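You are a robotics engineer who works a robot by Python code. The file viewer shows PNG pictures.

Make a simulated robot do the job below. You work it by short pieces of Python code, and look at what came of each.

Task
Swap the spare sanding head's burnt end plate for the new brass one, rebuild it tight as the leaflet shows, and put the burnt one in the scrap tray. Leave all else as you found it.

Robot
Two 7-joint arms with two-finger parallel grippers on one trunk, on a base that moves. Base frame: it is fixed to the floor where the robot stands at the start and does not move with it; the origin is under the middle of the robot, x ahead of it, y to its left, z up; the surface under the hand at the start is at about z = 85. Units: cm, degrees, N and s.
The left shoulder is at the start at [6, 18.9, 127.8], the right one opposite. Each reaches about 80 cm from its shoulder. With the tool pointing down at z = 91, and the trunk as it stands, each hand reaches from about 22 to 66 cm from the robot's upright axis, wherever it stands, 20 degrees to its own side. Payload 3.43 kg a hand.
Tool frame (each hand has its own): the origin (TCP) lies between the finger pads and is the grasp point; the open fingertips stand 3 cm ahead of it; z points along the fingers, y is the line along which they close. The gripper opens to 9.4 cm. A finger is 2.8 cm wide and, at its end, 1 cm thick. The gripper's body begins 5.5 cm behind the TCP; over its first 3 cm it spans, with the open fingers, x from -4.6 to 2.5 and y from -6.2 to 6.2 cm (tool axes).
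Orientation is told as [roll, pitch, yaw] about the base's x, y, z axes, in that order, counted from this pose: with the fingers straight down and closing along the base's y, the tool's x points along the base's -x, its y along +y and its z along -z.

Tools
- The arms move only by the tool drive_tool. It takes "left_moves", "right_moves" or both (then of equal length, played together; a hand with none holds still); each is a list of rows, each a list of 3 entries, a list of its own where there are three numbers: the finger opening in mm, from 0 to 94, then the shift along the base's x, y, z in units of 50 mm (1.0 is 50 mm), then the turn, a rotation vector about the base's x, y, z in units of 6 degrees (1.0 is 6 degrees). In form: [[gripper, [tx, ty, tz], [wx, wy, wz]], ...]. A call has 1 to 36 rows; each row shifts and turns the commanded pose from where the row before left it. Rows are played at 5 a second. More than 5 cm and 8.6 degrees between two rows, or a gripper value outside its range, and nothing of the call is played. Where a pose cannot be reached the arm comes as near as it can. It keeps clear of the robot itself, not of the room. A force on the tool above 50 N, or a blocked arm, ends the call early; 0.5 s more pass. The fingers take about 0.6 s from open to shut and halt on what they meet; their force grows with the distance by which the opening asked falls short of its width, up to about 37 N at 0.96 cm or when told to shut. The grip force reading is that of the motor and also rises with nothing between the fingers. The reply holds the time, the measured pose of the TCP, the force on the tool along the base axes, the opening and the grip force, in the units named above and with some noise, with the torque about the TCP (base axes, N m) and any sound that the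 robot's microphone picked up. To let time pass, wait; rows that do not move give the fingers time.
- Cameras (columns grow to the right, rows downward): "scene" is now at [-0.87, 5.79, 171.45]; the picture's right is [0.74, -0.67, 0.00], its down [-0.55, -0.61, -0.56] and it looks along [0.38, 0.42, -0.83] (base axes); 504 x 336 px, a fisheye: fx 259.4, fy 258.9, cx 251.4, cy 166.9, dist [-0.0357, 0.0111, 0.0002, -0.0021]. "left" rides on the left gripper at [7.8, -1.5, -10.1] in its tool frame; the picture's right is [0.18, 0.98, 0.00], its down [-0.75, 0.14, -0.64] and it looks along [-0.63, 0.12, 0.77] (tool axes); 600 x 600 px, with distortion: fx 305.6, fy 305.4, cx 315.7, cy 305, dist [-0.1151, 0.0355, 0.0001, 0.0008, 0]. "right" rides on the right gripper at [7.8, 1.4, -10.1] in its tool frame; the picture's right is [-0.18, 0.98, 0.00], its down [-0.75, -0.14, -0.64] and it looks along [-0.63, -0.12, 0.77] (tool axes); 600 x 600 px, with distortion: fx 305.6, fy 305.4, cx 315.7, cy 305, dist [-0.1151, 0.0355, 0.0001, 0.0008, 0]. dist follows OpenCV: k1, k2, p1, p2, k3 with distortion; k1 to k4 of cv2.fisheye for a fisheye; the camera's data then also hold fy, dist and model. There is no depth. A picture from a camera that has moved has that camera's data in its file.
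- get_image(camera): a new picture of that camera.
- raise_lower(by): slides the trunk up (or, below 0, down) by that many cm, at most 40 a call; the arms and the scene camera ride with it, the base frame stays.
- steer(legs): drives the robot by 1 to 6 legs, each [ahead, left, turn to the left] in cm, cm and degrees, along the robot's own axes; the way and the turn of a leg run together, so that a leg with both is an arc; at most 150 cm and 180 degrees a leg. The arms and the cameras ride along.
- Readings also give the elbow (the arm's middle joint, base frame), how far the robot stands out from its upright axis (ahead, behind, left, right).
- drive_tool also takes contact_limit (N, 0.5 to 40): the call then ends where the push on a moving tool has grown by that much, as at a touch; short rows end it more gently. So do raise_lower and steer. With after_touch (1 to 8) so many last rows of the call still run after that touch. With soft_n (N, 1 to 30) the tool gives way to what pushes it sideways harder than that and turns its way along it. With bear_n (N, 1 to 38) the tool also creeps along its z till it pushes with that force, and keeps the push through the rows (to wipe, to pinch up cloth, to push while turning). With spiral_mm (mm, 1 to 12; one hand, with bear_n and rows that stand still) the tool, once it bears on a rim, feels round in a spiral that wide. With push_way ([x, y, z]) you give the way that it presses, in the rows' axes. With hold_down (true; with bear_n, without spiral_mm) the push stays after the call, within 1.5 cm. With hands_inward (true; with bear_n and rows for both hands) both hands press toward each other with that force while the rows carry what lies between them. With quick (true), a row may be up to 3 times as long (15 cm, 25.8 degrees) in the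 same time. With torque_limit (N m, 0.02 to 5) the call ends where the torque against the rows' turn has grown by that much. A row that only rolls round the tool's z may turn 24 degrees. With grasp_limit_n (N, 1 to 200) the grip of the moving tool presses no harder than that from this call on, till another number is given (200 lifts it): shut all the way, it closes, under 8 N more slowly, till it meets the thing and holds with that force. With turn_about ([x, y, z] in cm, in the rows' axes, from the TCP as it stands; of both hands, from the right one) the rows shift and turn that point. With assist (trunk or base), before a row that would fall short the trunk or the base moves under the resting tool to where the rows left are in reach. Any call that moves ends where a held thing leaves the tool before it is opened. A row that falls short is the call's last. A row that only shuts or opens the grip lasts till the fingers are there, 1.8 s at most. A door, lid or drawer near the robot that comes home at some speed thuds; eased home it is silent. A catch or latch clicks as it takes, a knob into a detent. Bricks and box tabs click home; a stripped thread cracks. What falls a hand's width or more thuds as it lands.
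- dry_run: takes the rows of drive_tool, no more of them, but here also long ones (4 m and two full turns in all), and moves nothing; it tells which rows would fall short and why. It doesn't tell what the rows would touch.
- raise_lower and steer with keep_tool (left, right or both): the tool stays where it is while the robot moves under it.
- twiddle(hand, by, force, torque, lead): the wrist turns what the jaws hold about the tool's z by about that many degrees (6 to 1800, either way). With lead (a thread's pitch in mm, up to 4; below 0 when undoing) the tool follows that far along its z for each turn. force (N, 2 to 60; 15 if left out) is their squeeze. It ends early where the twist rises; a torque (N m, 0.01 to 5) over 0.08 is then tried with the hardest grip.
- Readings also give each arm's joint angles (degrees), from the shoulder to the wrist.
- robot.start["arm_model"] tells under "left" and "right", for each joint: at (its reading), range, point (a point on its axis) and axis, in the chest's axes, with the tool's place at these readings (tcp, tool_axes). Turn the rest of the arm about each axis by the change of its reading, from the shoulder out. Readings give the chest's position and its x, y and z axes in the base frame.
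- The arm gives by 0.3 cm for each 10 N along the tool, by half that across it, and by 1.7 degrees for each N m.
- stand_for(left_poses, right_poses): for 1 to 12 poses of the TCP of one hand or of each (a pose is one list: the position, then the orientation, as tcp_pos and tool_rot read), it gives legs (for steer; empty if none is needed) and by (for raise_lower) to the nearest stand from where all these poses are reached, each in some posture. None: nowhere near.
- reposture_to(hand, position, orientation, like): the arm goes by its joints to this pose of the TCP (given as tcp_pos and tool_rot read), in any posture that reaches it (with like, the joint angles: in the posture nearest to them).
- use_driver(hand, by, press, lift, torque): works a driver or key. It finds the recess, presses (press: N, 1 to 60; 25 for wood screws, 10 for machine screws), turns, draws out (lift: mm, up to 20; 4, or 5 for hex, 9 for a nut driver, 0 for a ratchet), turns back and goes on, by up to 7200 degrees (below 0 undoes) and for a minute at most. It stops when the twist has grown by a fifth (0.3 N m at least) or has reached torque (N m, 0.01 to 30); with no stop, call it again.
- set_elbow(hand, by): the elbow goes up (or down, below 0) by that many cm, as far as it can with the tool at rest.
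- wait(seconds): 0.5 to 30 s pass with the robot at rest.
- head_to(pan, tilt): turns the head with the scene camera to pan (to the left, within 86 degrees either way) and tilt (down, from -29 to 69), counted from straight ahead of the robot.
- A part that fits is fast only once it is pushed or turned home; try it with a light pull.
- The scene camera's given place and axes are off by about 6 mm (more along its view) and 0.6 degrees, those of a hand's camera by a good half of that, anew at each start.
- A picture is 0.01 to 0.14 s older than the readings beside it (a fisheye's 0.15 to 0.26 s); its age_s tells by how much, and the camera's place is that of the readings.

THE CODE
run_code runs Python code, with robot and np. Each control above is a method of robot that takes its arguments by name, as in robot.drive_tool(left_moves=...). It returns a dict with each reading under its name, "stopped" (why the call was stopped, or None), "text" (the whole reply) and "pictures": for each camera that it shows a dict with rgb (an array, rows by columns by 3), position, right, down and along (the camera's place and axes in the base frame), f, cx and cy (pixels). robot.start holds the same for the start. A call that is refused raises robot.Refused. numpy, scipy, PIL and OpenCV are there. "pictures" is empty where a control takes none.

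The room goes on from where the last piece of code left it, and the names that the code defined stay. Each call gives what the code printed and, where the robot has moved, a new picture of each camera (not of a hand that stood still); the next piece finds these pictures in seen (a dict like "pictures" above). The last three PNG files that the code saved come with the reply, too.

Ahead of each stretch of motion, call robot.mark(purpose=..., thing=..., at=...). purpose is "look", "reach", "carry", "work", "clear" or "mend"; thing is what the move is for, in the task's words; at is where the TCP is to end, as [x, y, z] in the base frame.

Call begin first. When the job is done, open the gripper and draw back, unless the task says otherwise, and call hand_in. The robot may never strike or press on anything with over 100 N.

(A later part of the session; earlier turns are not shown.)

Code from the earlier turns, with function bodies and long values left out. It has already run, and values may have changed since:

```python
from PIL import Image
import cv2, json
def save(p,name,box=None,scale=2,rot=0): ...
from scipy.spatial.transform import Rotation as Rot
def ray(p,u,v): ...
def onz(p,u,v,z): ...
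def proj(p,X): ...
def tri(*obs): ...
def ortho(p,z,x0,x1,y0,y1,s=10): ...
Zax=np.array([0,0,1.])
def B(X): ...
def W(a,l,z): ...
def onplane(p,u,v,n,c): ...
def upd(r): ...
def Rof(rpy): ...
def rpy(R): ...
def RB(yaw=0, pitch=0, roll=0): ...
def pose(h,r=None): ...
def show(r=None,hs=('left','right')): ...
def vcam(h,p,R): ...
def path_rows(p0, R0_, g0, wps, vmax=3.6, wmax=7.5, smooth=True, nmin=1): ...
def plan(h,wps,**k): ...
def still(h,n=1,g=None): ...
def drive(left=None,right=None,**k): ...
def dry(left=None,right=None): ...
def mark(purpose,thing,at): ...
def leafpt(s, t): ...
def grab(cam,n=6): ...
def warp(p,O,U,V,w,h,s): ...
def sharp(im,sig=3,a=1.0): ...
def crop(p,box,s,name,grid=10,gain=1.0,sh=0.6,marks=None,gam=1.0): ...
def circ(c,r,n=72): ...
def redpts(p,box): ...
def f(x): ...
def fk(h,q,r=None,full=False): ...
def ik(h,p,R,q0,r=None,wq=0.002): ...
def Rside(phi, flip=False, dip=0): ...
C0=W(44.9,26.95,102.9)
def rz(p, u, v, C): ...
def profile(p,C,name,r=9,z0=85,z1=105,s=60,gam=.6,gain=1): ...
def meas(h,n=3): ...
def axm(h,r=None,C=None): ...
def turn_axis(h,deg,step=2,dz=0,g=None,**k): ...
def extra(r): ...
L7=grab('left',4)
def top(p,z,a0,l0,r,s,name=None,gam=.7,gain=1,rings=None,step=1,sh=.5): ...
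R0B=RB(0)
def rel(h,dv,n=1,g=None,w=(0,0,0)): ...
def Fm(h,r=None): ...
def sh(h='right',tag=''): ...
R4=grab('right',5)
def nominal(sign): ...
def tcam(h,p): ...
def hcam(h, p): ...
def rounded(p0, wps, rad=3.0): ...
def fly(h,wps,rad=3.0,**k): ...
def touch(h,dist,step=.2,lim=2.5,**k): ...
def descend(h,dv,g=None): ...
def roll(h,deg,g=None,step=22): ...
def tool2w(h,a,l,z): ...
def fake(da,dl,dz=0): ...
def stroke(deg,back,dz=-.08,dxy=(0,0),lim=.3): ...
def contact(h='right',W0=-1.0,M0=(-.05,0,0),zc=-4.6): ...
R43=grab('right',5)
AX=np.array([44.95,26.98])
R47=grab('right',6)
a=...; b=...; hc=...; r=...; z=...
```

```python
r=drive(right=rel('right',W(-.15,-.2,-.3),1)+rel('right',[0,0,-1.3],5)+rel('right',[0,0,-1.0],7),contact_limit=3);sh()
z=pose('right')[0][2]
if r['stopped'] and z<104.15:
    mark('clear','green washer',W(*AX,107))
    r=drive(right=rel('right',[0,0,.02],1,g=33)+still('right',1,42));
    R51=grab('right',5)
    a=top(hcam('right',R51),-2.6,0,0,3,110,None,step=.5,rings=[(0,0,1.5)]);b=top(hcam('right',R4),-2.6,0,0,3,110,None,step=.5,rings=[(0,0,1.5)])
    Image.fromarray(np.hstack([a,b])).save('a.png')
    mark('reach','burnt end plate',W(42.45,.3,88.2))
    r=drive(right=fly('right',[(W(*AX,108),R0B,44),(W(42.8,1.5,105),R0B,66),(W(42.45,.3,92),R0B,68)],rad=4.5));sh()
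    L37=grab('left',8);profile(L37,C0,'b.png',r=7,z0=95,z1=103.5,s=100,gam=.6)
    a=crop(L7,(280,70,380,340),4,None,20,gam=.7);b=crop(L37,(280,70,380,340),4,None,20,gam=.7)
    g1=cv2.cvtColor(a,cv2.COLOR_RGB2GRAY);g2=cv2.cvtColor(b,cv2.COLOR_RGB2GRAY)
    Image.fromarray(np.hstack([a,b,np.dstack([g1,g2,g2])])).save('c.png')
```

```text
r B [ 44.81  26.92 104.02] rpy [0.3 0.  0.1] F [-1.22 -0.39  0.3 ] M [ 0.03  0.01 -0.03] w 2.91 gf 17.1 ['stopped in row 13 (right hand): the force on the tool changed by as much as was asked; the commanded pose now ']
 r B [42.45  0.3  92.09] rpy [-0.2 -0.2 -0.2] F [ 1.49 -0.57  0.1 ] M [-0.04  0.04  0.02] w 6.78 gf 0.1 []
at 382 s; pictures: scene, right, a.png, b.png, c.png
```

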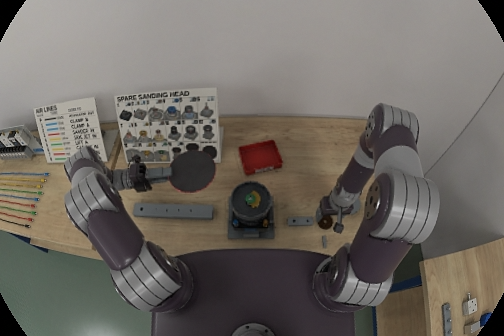

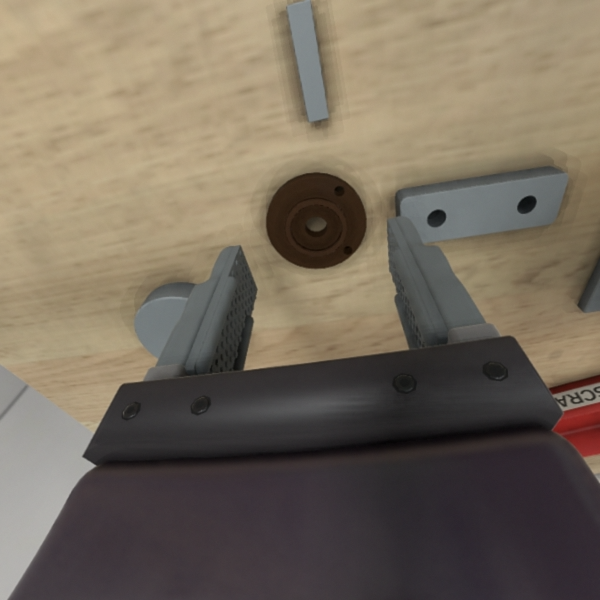

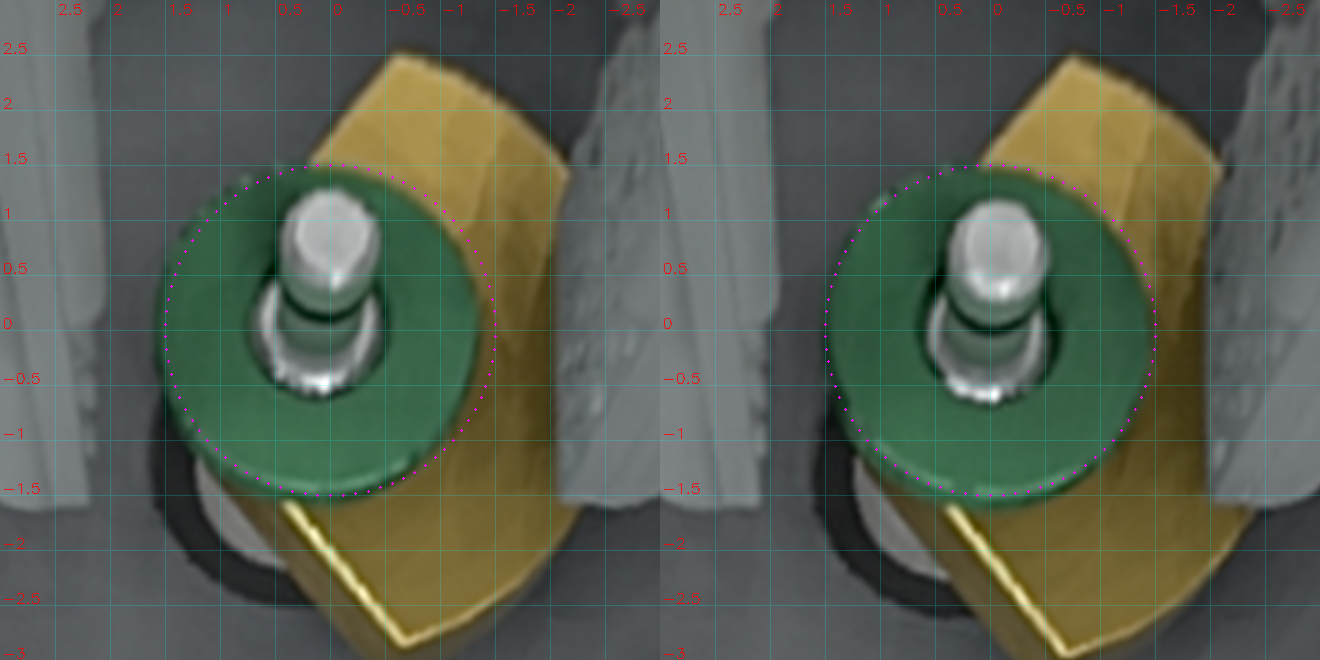

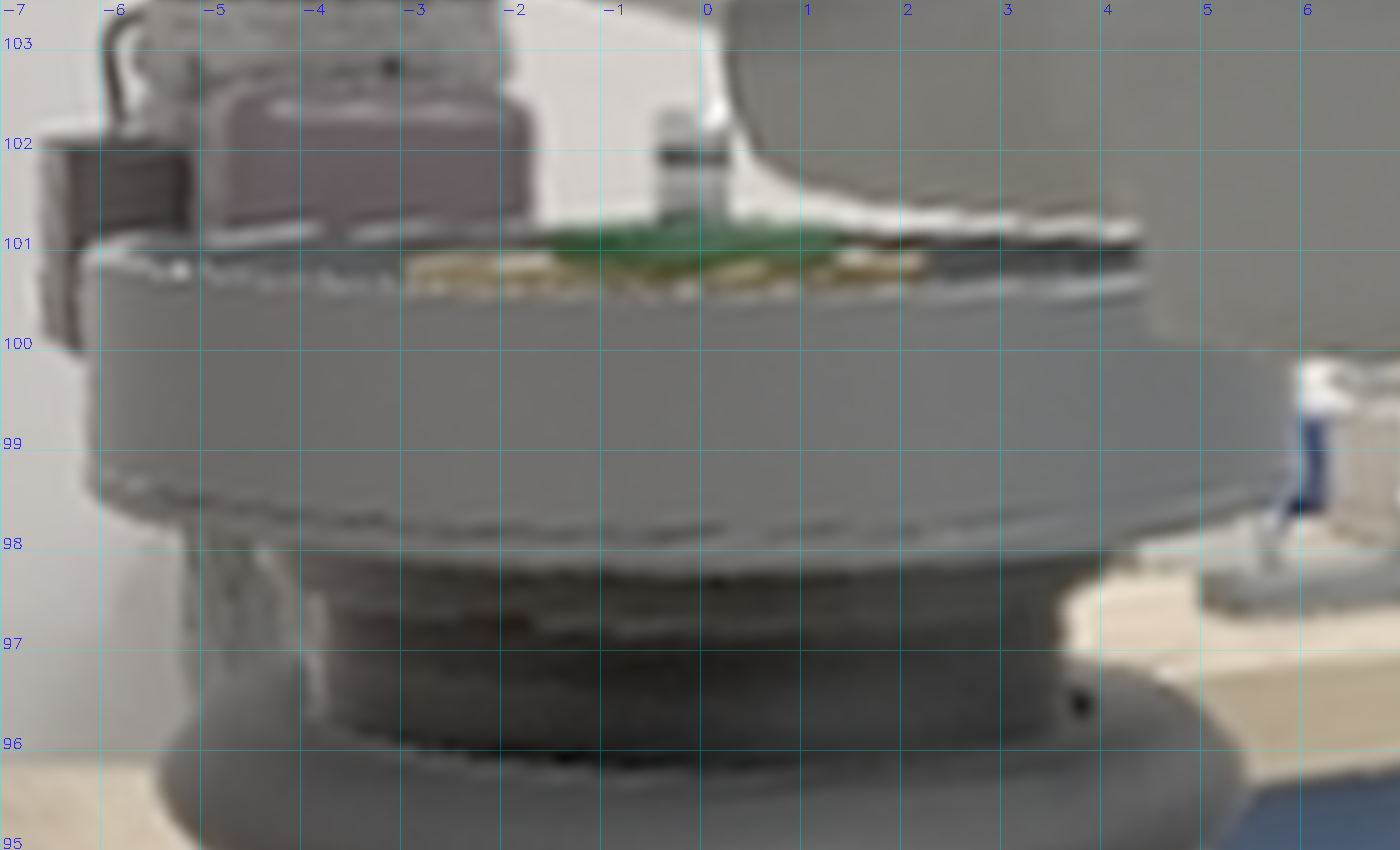

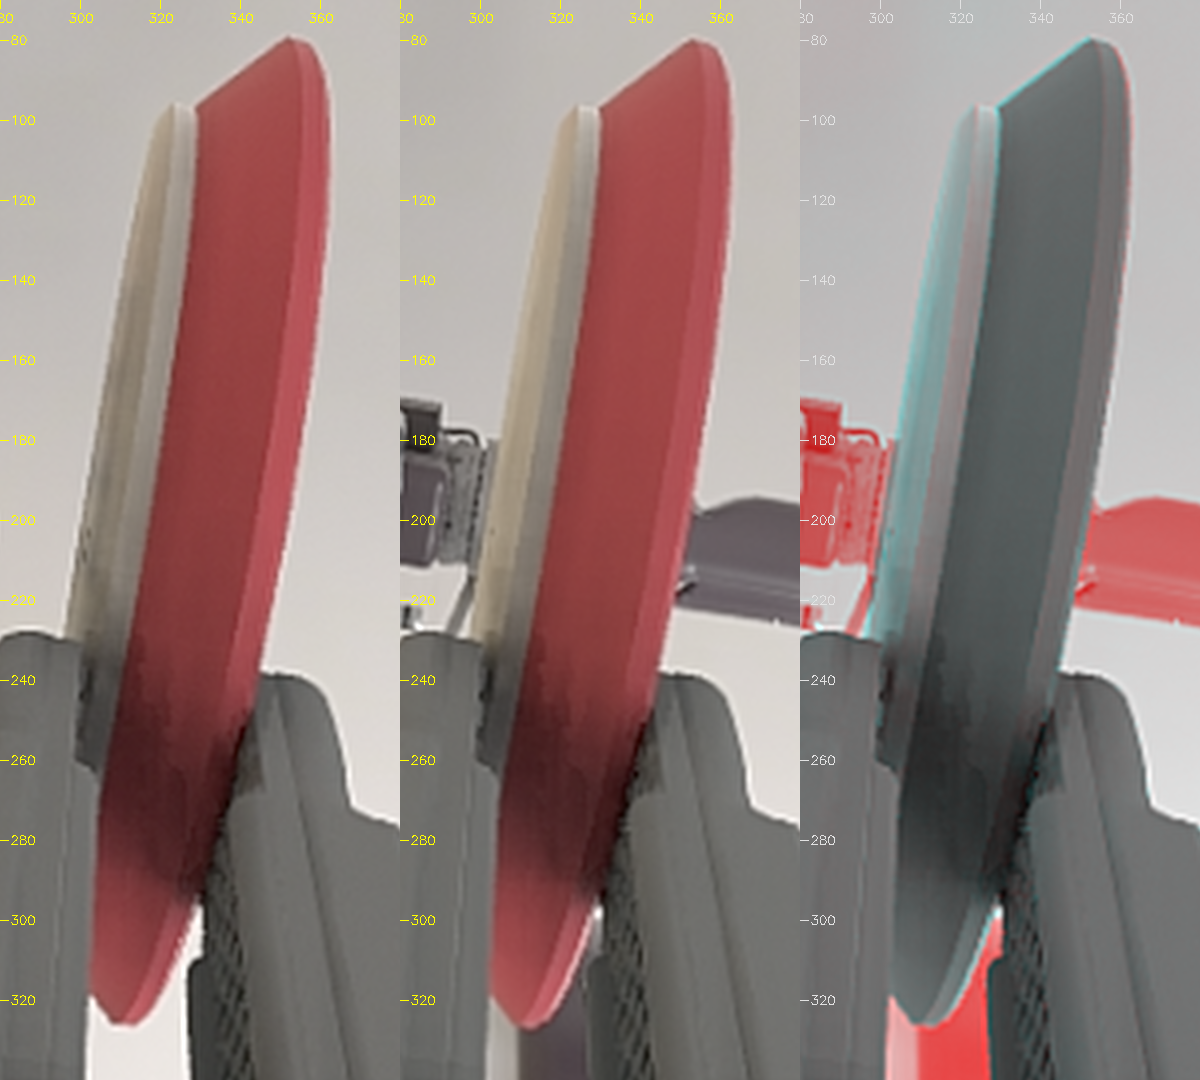

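```python
Rp,dp=Rside(-83.6,True)
tp=W(44.95,26.97,0)-9.06*dp+104.85*Zax;print(B(tp))
rows=plan('left',[(tp,Rp)],vmax=2.5);print(dry(left=rows))
mark('carry','sanding pad',tp-[0,0,2.55])
r=drive(left=rows);sh('left')
L38=grab('left',8)
a=crop(L7,(190,80,320,320),5,None,20,gam=.6);b=crop(L38,(190,80,320,320),5,None,20,gam=.6)
g1=cv2.cvtColor(a,cv2.COLOR_RGB2GRAY);g2=cv2.cvtColor(b,cv2.COLOR_RGB2GRAY)
Image.fromarray(np.hstack([b,np.dstack([g1,g2,g2])])).save('a.png')
```

```text
[ 43.94  35.97 104.85]
every row is in reach
 l B [ 43.89  35.86 104.89] rpy [  89.7   -0.3 -173.8] F [-0.42 -0.27 -2.  ] M [ 0.12 -0.    0.02] w 1.8 gf 36.8 []
at 384 s; pictures: scene, left, a.png
```

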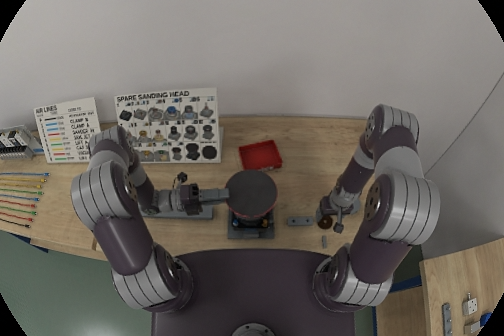

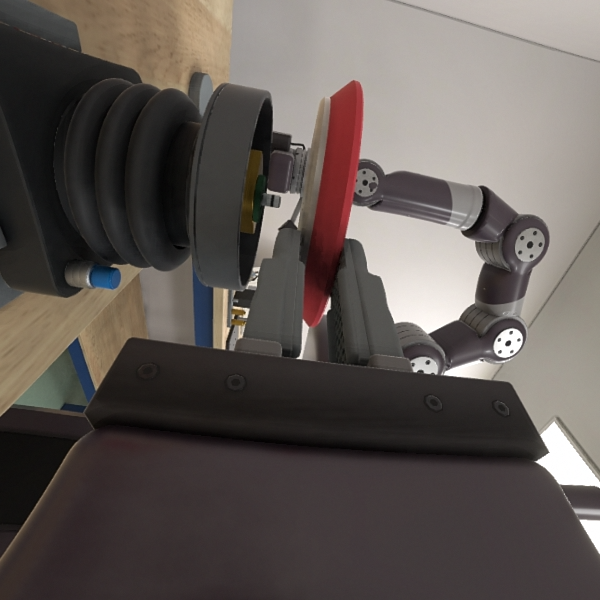

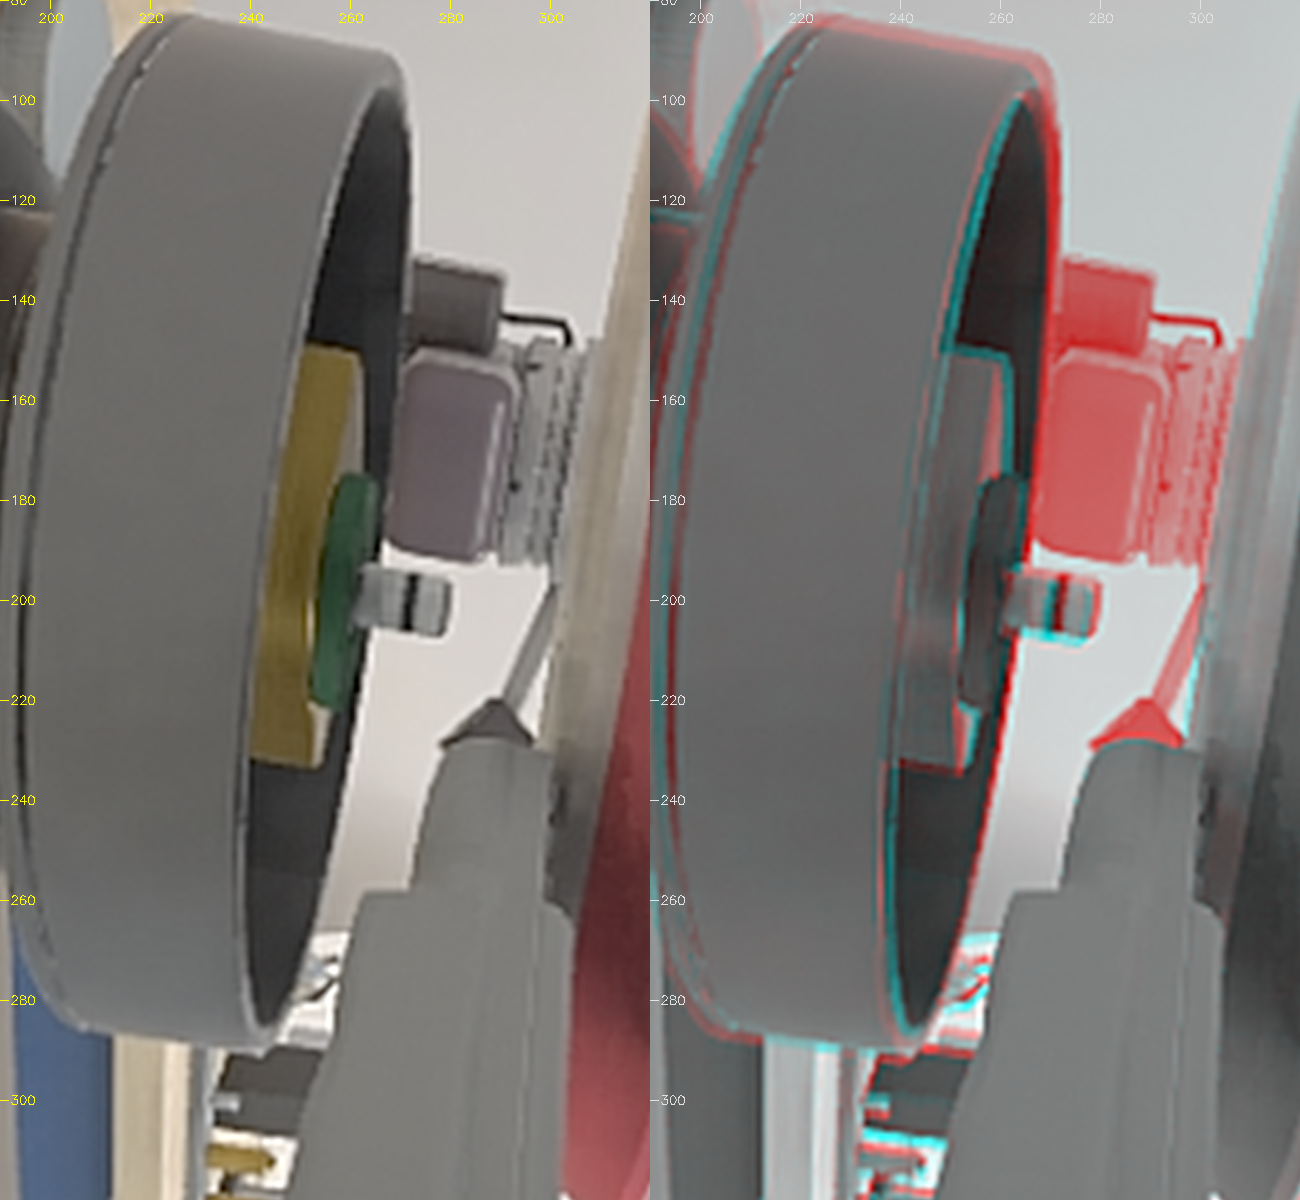

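```python
def sil(p,ref,zs=(99.3,99.6,99.9,100.2,100.5),C=C0):
    q=dict(ref);q['rgb']=p['rgb']
    o=q['position'];w=C[:2]-o[:2];D=np.linalg.norm(w);dh=np.r_[w/D,0];side=np.cross(dh,Zax)
    out=[]
    for sgn in(-1,1):
        es=[]
        for z in zs:
            rr=sgn*np.arange(5.5,6.6,.01);ang=np.arcsin(rr/D)[:,None]
            X=np.r_[C[:2],z]+rr[:,None]*(np.cos(ang)*side-np.sin(ang)*dh)
            uv=proj(q,X).astype(np.float32)
            g=cv2.remap(np.asarray(q['rgb'],np.float32).mean(2),uv[None,:,0],uv[None,:,1],cv2.INTER_CUBIC)[0]
            from scipy.ndimage import gaussian_filter1d as gf
            dg=gf(g,3,order=1);es.append(rr[np.argmax(dg)])
        out.append(np.array(es))
    return out,D,dh,side
(e0,D,dh,side),(e1,_,_,_)=sil(L7,L7),sil(L38,L7)
print(e0,e1,D)
def cen(e): 
    a0,a1=np.arcsin(np.median(e[0])/D),np.arcsin(np.median(e[1])/D);dist=6.05/np.sin((a1-a0)/2);m=(a0+a1)/2
    return dist*(np.cos(m)*dh+np.sin(m)*side)
off=cen(e1)-cen(e0);print('head offset vs ref',B(off),off@dh,off@side)
q=dict(L7);q['rgb']=L38['rgb']
profile(L7,C0,'a.png',r=7,z0=98,z1=106,s=90);profile(q,C0,'b.png',r=7,z0=98,z1=106,s=90)
```

```text
[array([-6.12, -6.12, -6.12, -6.12, -6.12]), array([5.99, 5.99, 6.01, 6.53, 5.99])] [array([-6.27, -6.28, -6.26, -6.26, -6.26]), array([5.87, 5.87, 5.88, 6.53, 5.87])] 20.65880609194026
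head offset vs ref [ 0.14 -0.    0.  ] -0.035819918832569526 -0.1355460993620419
at 384 s; pictures: a.png, b.png
```

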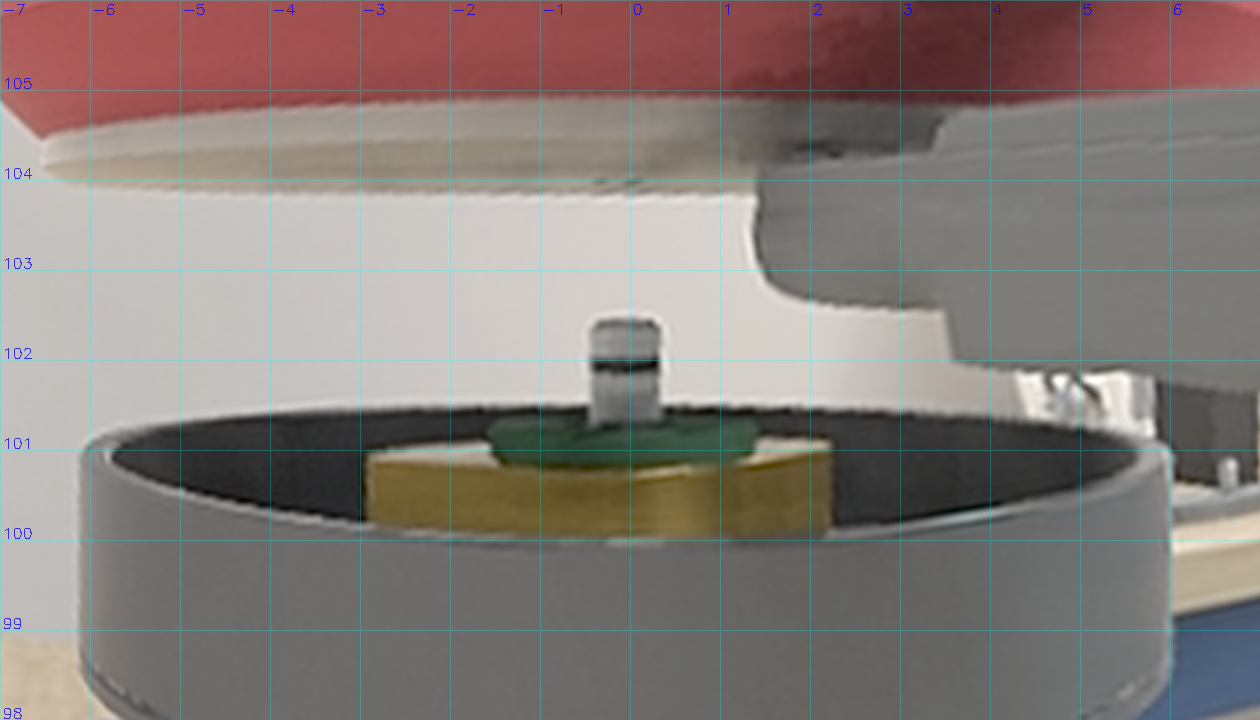

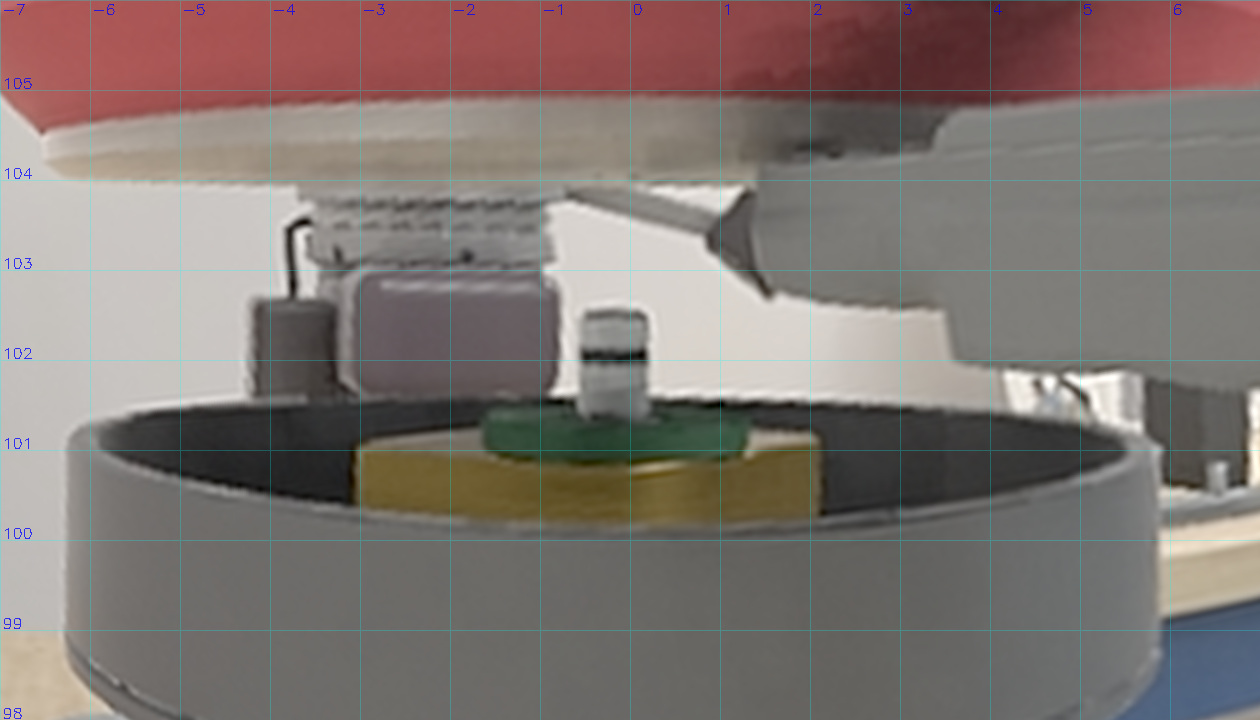

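```python
dw=np.degrees(Rot.from_matrix(Rp@pose('left')[1].T).as_rotvec())*.7;dw[2]=0;print(B(dw))
r=drive(left=rel('left',W(.15,.01,-.7),2,w=dw)+rel('left',[0,0,-2.2],13),contact_limit=3.5);sh('left');print(B(axm('left')))
L39=grab('left',6);profile(L39,C0,'a.png',r=8,z0=97,z1=106,s=80)
```

```text
[-0.19 -0.23  0.  ]
 l B [ 44.06  35.99 102.31] rpy [  90.1    0.1 -173.8] F [-1.12  0.43  0.1 ] M [ 0.1   0.03 -0.05] w 1.8 gf 36.8 ['stopped in row 15 (left hand): the force on the tool changed by as much as was asked; the commanded pose now l']
[0.11 0.03 0.05]
at 388 s; pictures: scene, left, a.png
```

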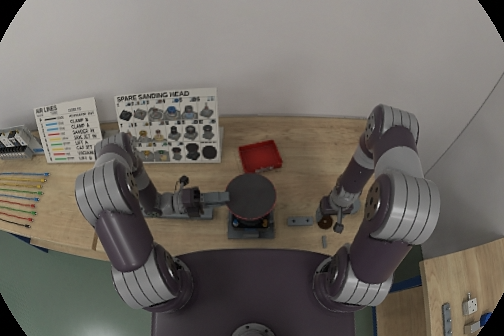

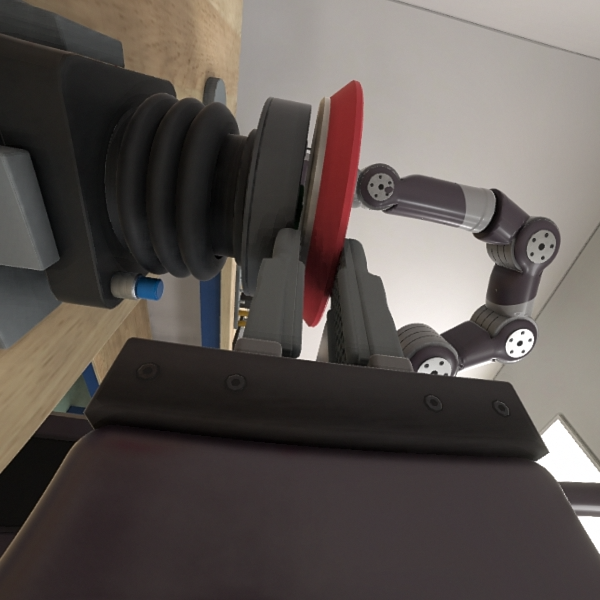

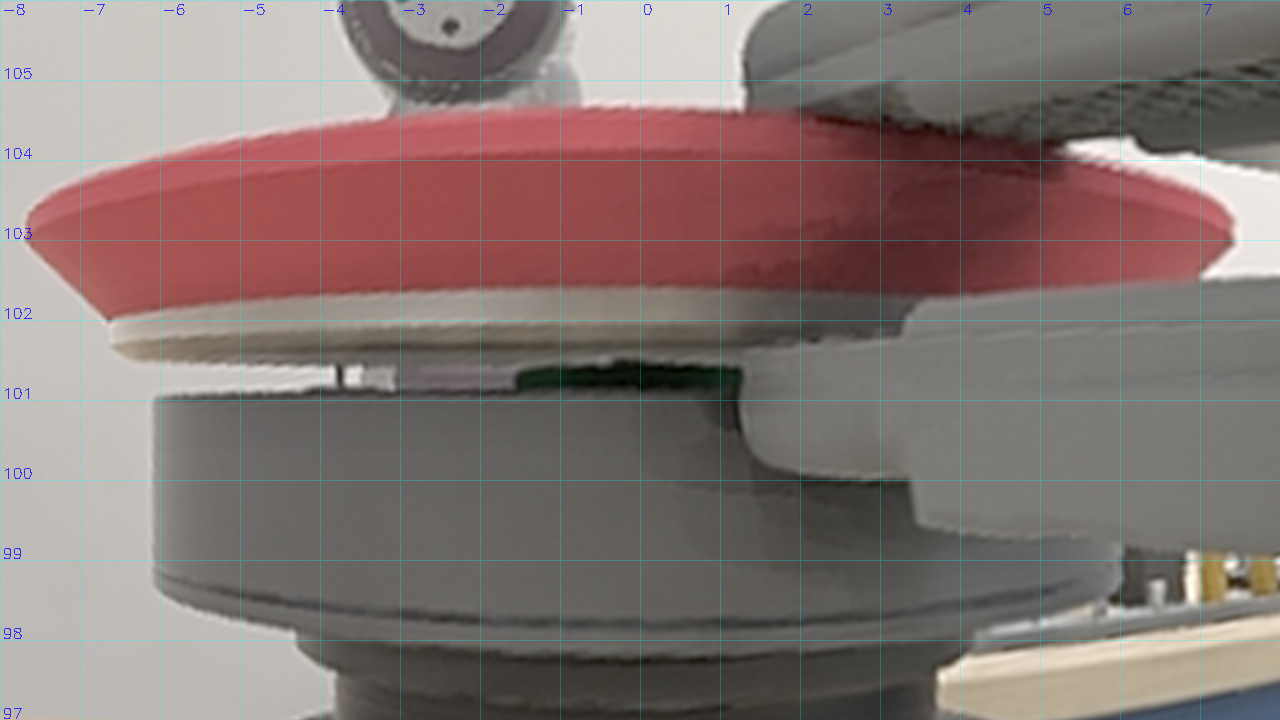

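```python
mark('work','sanding pad',pose('left')[0]-[0,0,.2])
for i in range(5):
    r=drive(left=rel('left',[0,0,-.07]));sh('left',str(i));print('   axis M',B(axm('left')))
    if extra(r) or r['left_ft_force'][2]>7: break
L40=grab('left',6);profile(L40,C0,'a.png',r=8,z0=97,z1=106,s=80)
```

```text
0 l B [ 43.99  35.98 102.31] rpy [  90.4    0.  -173.8] F [-0.81  0.95  1.4 ] M [-0.06  0.03 -0.03] w 1.8 gf 36.7 []
   axis M [0.06 0.05 0.03]
1 l B [ 44.03  36.   102.28] rpy [  90.5    0.  -173.9] F [-0.8  -0.12  2.  ] M [-0.1   0.04 -0.07] w 1.8 gf 36.7 []
   axis M [0.08 0.06 0.  ]
2 l B [ 44.1   36.23 102.18] rpy [  90.5    0.  -173.9] F [-1.38  1.71  4.7 ] M [-0.04  0.06 -0.1 ] w 1.8 gf 36.7 ['heard: snap']
   axis M [0.39 0.1  0.01]
at 390 s; pictures: scene, a.png
```

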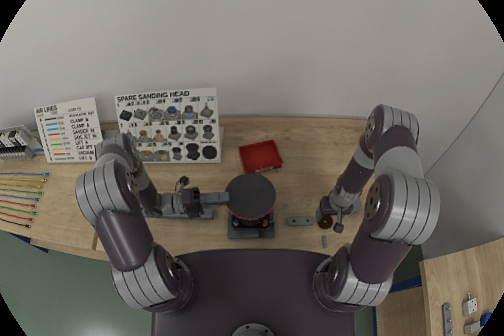

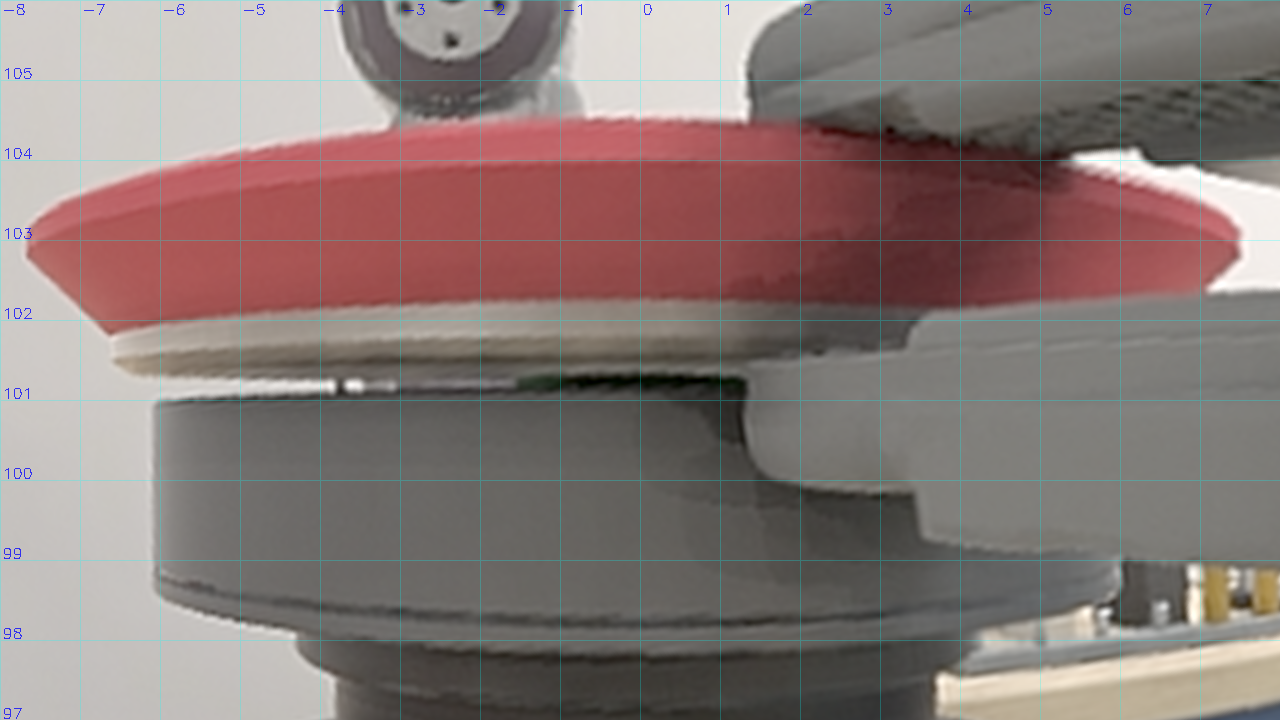

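```python
up=0
for i in range(6):
    dz=.2 if i==0 else .07
    r=drive(left=rel('left',[0,0,dz])+still('left',2));up+=dz;sh('left',str(i))
    if extra(r) or Fm('left')[2]<-4.5: break
print(up)
```

```text
0 l B [ 44.17  35.97 102.27] rpy [  89.8   -0.1 -174. ] F [-2.14  1.05 -0.81] M [ 0.22  0.14 -0.2 ] w 1.8 gf 36.7 []
1 l B [ 44.18  35.97 102.28] rpy [  89.7   -0.1 -174. ] F [-2.27  0.5  -2.67] M [ 0.32  0.17 -0.24] w 1.8 gf 36.8 []
2 l B [ 44.16  35.96 102.3 ] rpy [  89.6   -0.1 -174. ] F [-1.16 -0.36 -4.1 ] M [ 0.37  0.16 -0.13] w 1.8 gf 37.0 []
3 l B [ 44.13  35.94 102.38] rpy [  89.4   -0.1 -173.9] F [-0.78 -0.57 -5.93] M [ 0.49  0.18 -0.08] w 1.8 gf 36.8 []
0.41000000000000003
at 392 s; pictures: scene
```

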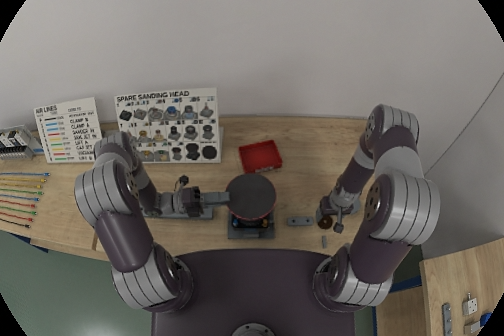

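```python
p,R=pose('left')
mark('clear','sanding pad',p-13*dp)
r=drive(left=rel('left',[0,0,-.27])+still('left',1,16)+still('left',1,26)+still('left',1,36));sh('left')
r=drive(left=plan('left',[(p-3*dp,Rp,38),(p-13*dp,Rp,60)],vmax=2.5));sh('left')
L41=grab('left',8);profile(L41,C0,'a.png')
SC2=grab('scene',6)
a=top(R43,85.3,70,23,11,32,None,step=2,gam=.8);b=top(SC2,85.3,70,23,11,32,None,step=2,gam=.7)
Image.fromarray(np.hstack([a,b])).save('b.png')
R52=grab('right',5)
top(hcam('right',R52),85.87-pose('right')[0][2],0,0,3.5,100,'c.png',step=.5,gam=.6,rings=[(0,0,2.9)])
```

```text
l B [ 44.09  35.98 102.17] rpy [  90.4    0.  -173.7] F [-0.23 -0.47 -0.2 ] M [ 0.   -0.02 -0.01] w 3.66 gf 0.1 []
 l B [ 42.61  49.01 102.39] rpy [  89.7    0.2 -173.5] F [-0.1  -0.82  0.1 ] M [-0.04 -0.01  0.06] w 6.02 gf 0.1 []
at 396 s; pictures: scene, left, a.png, b.png, c.png
```

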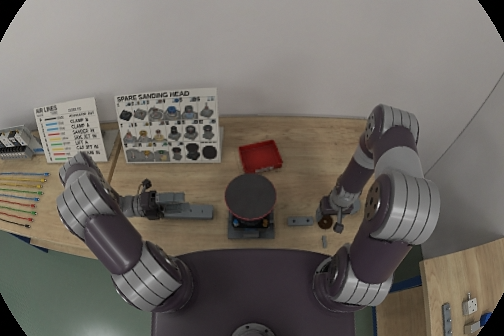

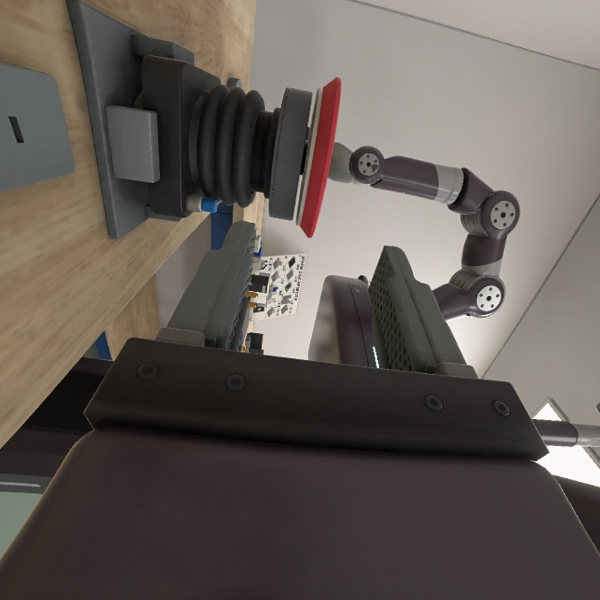

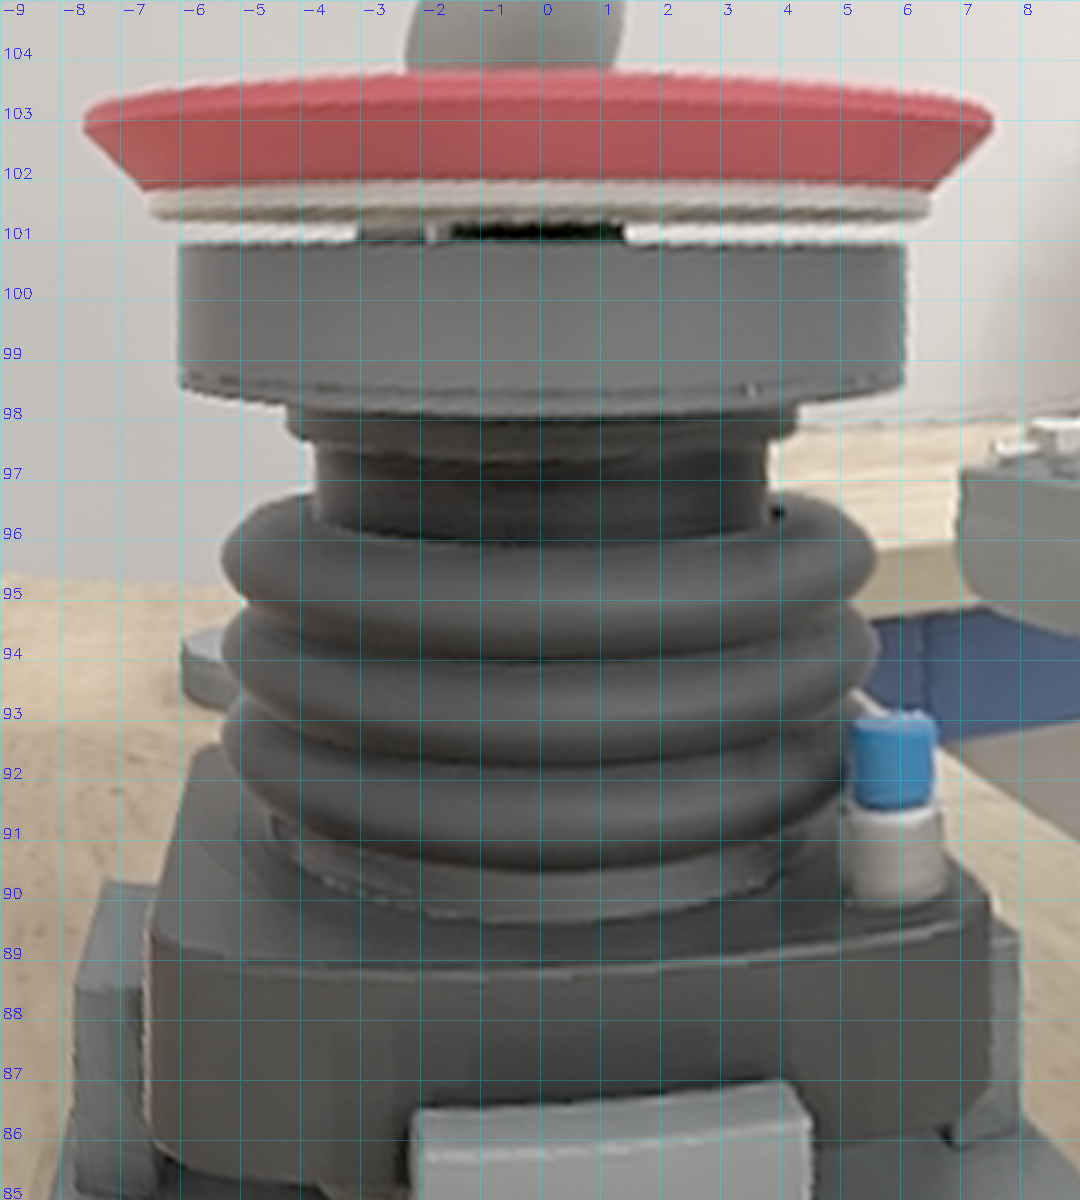

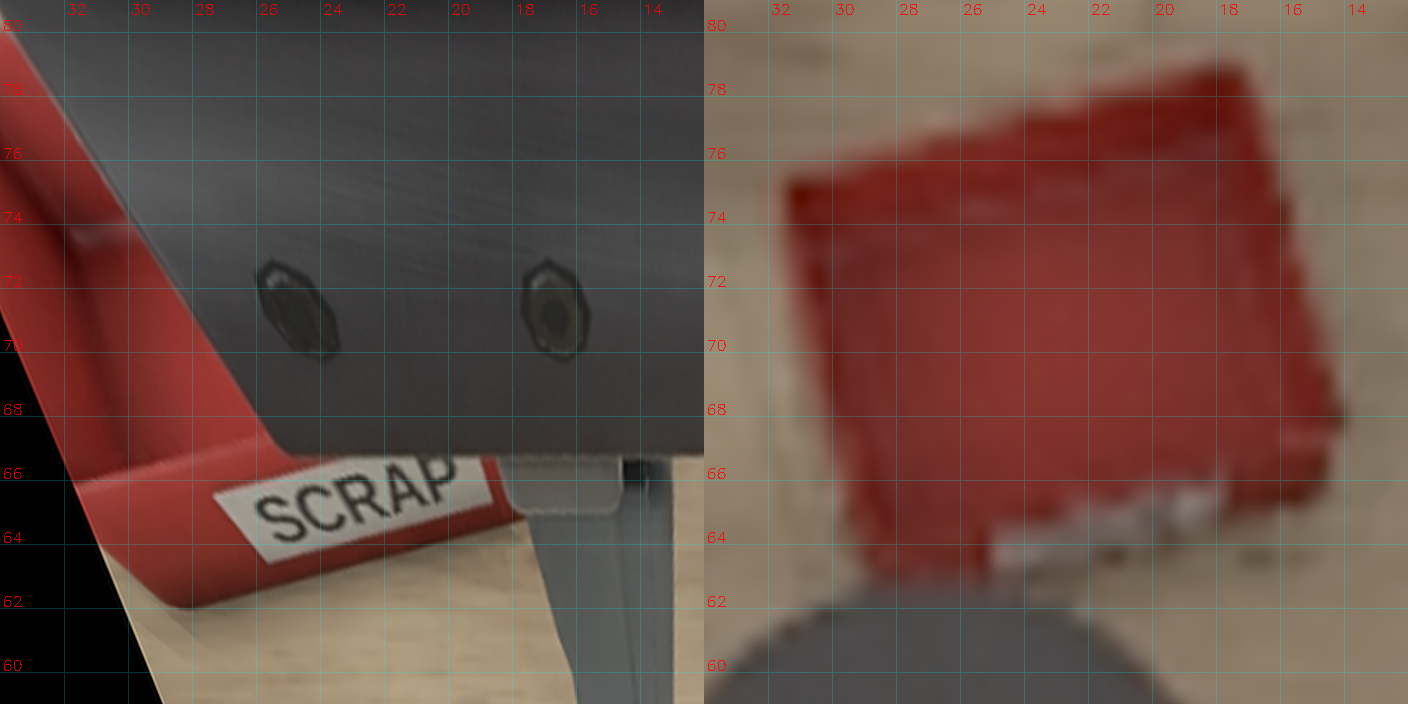

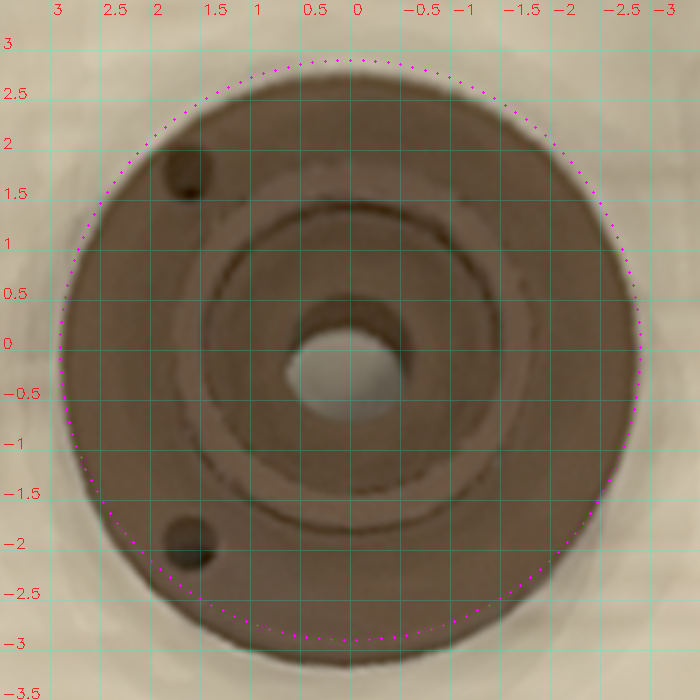

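```python
mark('reach','burnt end plate',W(42.4,.3,88.9))
r=drive(right=rel('right',tool2w('right',-.03,0,-1.3),1,g=56)+rel('right',tool2w('right',-.04,0,-1.2),2,g=45)+rel('right',[0,0,-1.1],8,g=43),contact_limit=2.5);sh()
if r['stopped'] and abs(pose('right')[0][2]-88.9)<.3:
    r=drive(right=still('right',1,38)+still('right',1,34)+still('right',3,29));sh()
    rows=fly('right',[(W(42.8,.4,95.5),R0B),(W(62,9,96),R0B),(W(69,22.3,95),R0B),(W(69,22.3,90.1),R0B)],rad=4,vmax=3.0);dr=dry(right=rows);print(dr)
    if 'every row' in dr and r['right_grip_width']>3.3:
        mark('carry','burnt end plate',W(69,22.3,89.15))
        r=drive(right=rows);sh()
        r=touch('right',1.5,lim=3);sh()
```

```text
r B [42.41  0.36 88.78] rpy [-0.2 -0.2 -0.3] F [-0.77  0.51  0.1 ] M [-0.01  0.    0.01] w 4.34 gf 0.0 ['stopped in row 10 (right hand): the force on the tool changed by as much as was asked; the commanded pose now ']
 r B [42.55  0.23 88.85] rpy [-0.2 -0.1 -0.3] F [0.01 0.04 0.18] M [ 0.03 -0.   -0.02] w 3.5 gf 23.6 []
every row is in reach
 r B [68.77 22.59 90.02] rpy [ 0.1 -0.2  0.1] F [ 0.14 -0.48 -2.1 ] M [ 0.01 -0.04  0.02] w 3.5 gf 23.3 []
 r B [69.04 22.61 89.25] rpy [ 0.1 -0.2  0.3] F [-0.21  0.29 -1.8 ] M [-0.02 -0.   -0.01] w 3.5 gf 24.6 ['stopped in row 7 (right hand): the force on the tool changed by as much as was asked; the commanded pose now l']
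at 407 s; pictures: scene, right
```

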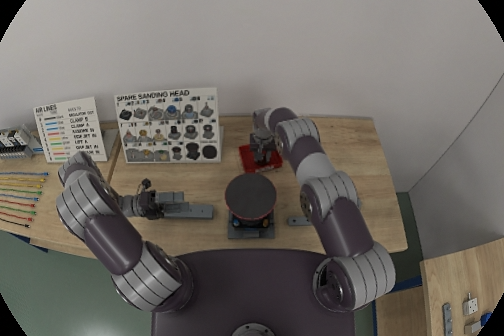

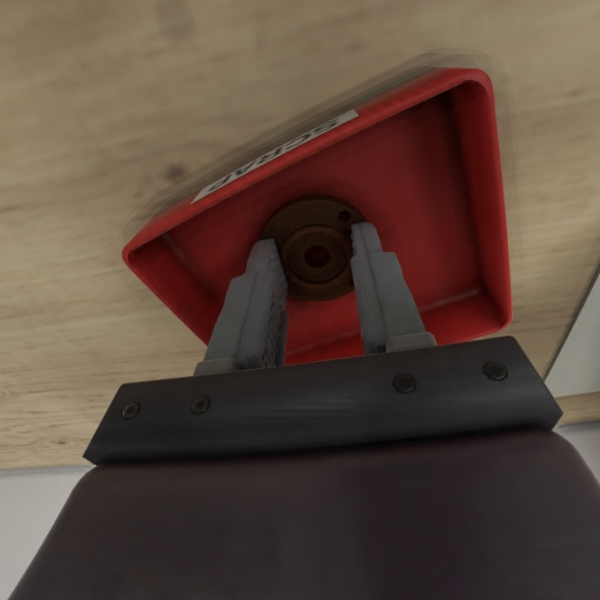

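```python
t=W(50,2,108)
mark('clear','burnt end plate',t)
r=drive(right=rel('right',[0,0,-.05],1,g=40)+still('right',1,50));sh()
rr=fly('right',[(W(69,22.5,95.5),R0B,55),(W(62,9,101),R0B,80),(t,R0B,94)],rad=3)
p,R=pose('left');ll=plan('left',[(p-5*dp+[0,0,4],R,94)],vmax=1.0)
print(dry(left=ll,right=rr))
r=drive(left=ll,right=rr);show()
SC3=grab('scene',6);save(SC3,'a.png',box=(100,80,420,270),scale=4.5)
L42=grab('left',6);profile(L42,C0,'b.png',s=45)
```

```text
r B [68.85 22.52 89.21] rpy [ 0.  -0.1  0.3] F [ 0.02 -0.22  0.6 ] M [-0.02 -0.03  0.03] w 5.01 gf 0.0 []
every row is in reach
t 411.0 stopped: None
left B [ 42.23  53.83 106.39] rpy [  89.8    0.2 -173.3] F [-0.86 -0.85 -1.  ] M [-0.02 -0.03 -0.02] w 9.29 gf 0.1 q [51.8, 51.2, 44.3, 72.3, -134.4, -98.4, -81.7]
right B [ 50.05   2.19 107.96] rpy [ 0.3 -0.2 -0.2] F [-0.42 -0.27  0.  ] M [-0.01  0.    0.03] w 9.31 gf 0.1 q [9.4, 26.8, 10.6, 118.8, 0.9, 23.7, -10.1]
  > left joints allow a turn about the tool's z of: [90.0, -250.0]
  > right joints allow a turn about the tool's z of: [180.0, -160.0]
at 411 s; pictures: scene, right, left, a.png, b.png
```

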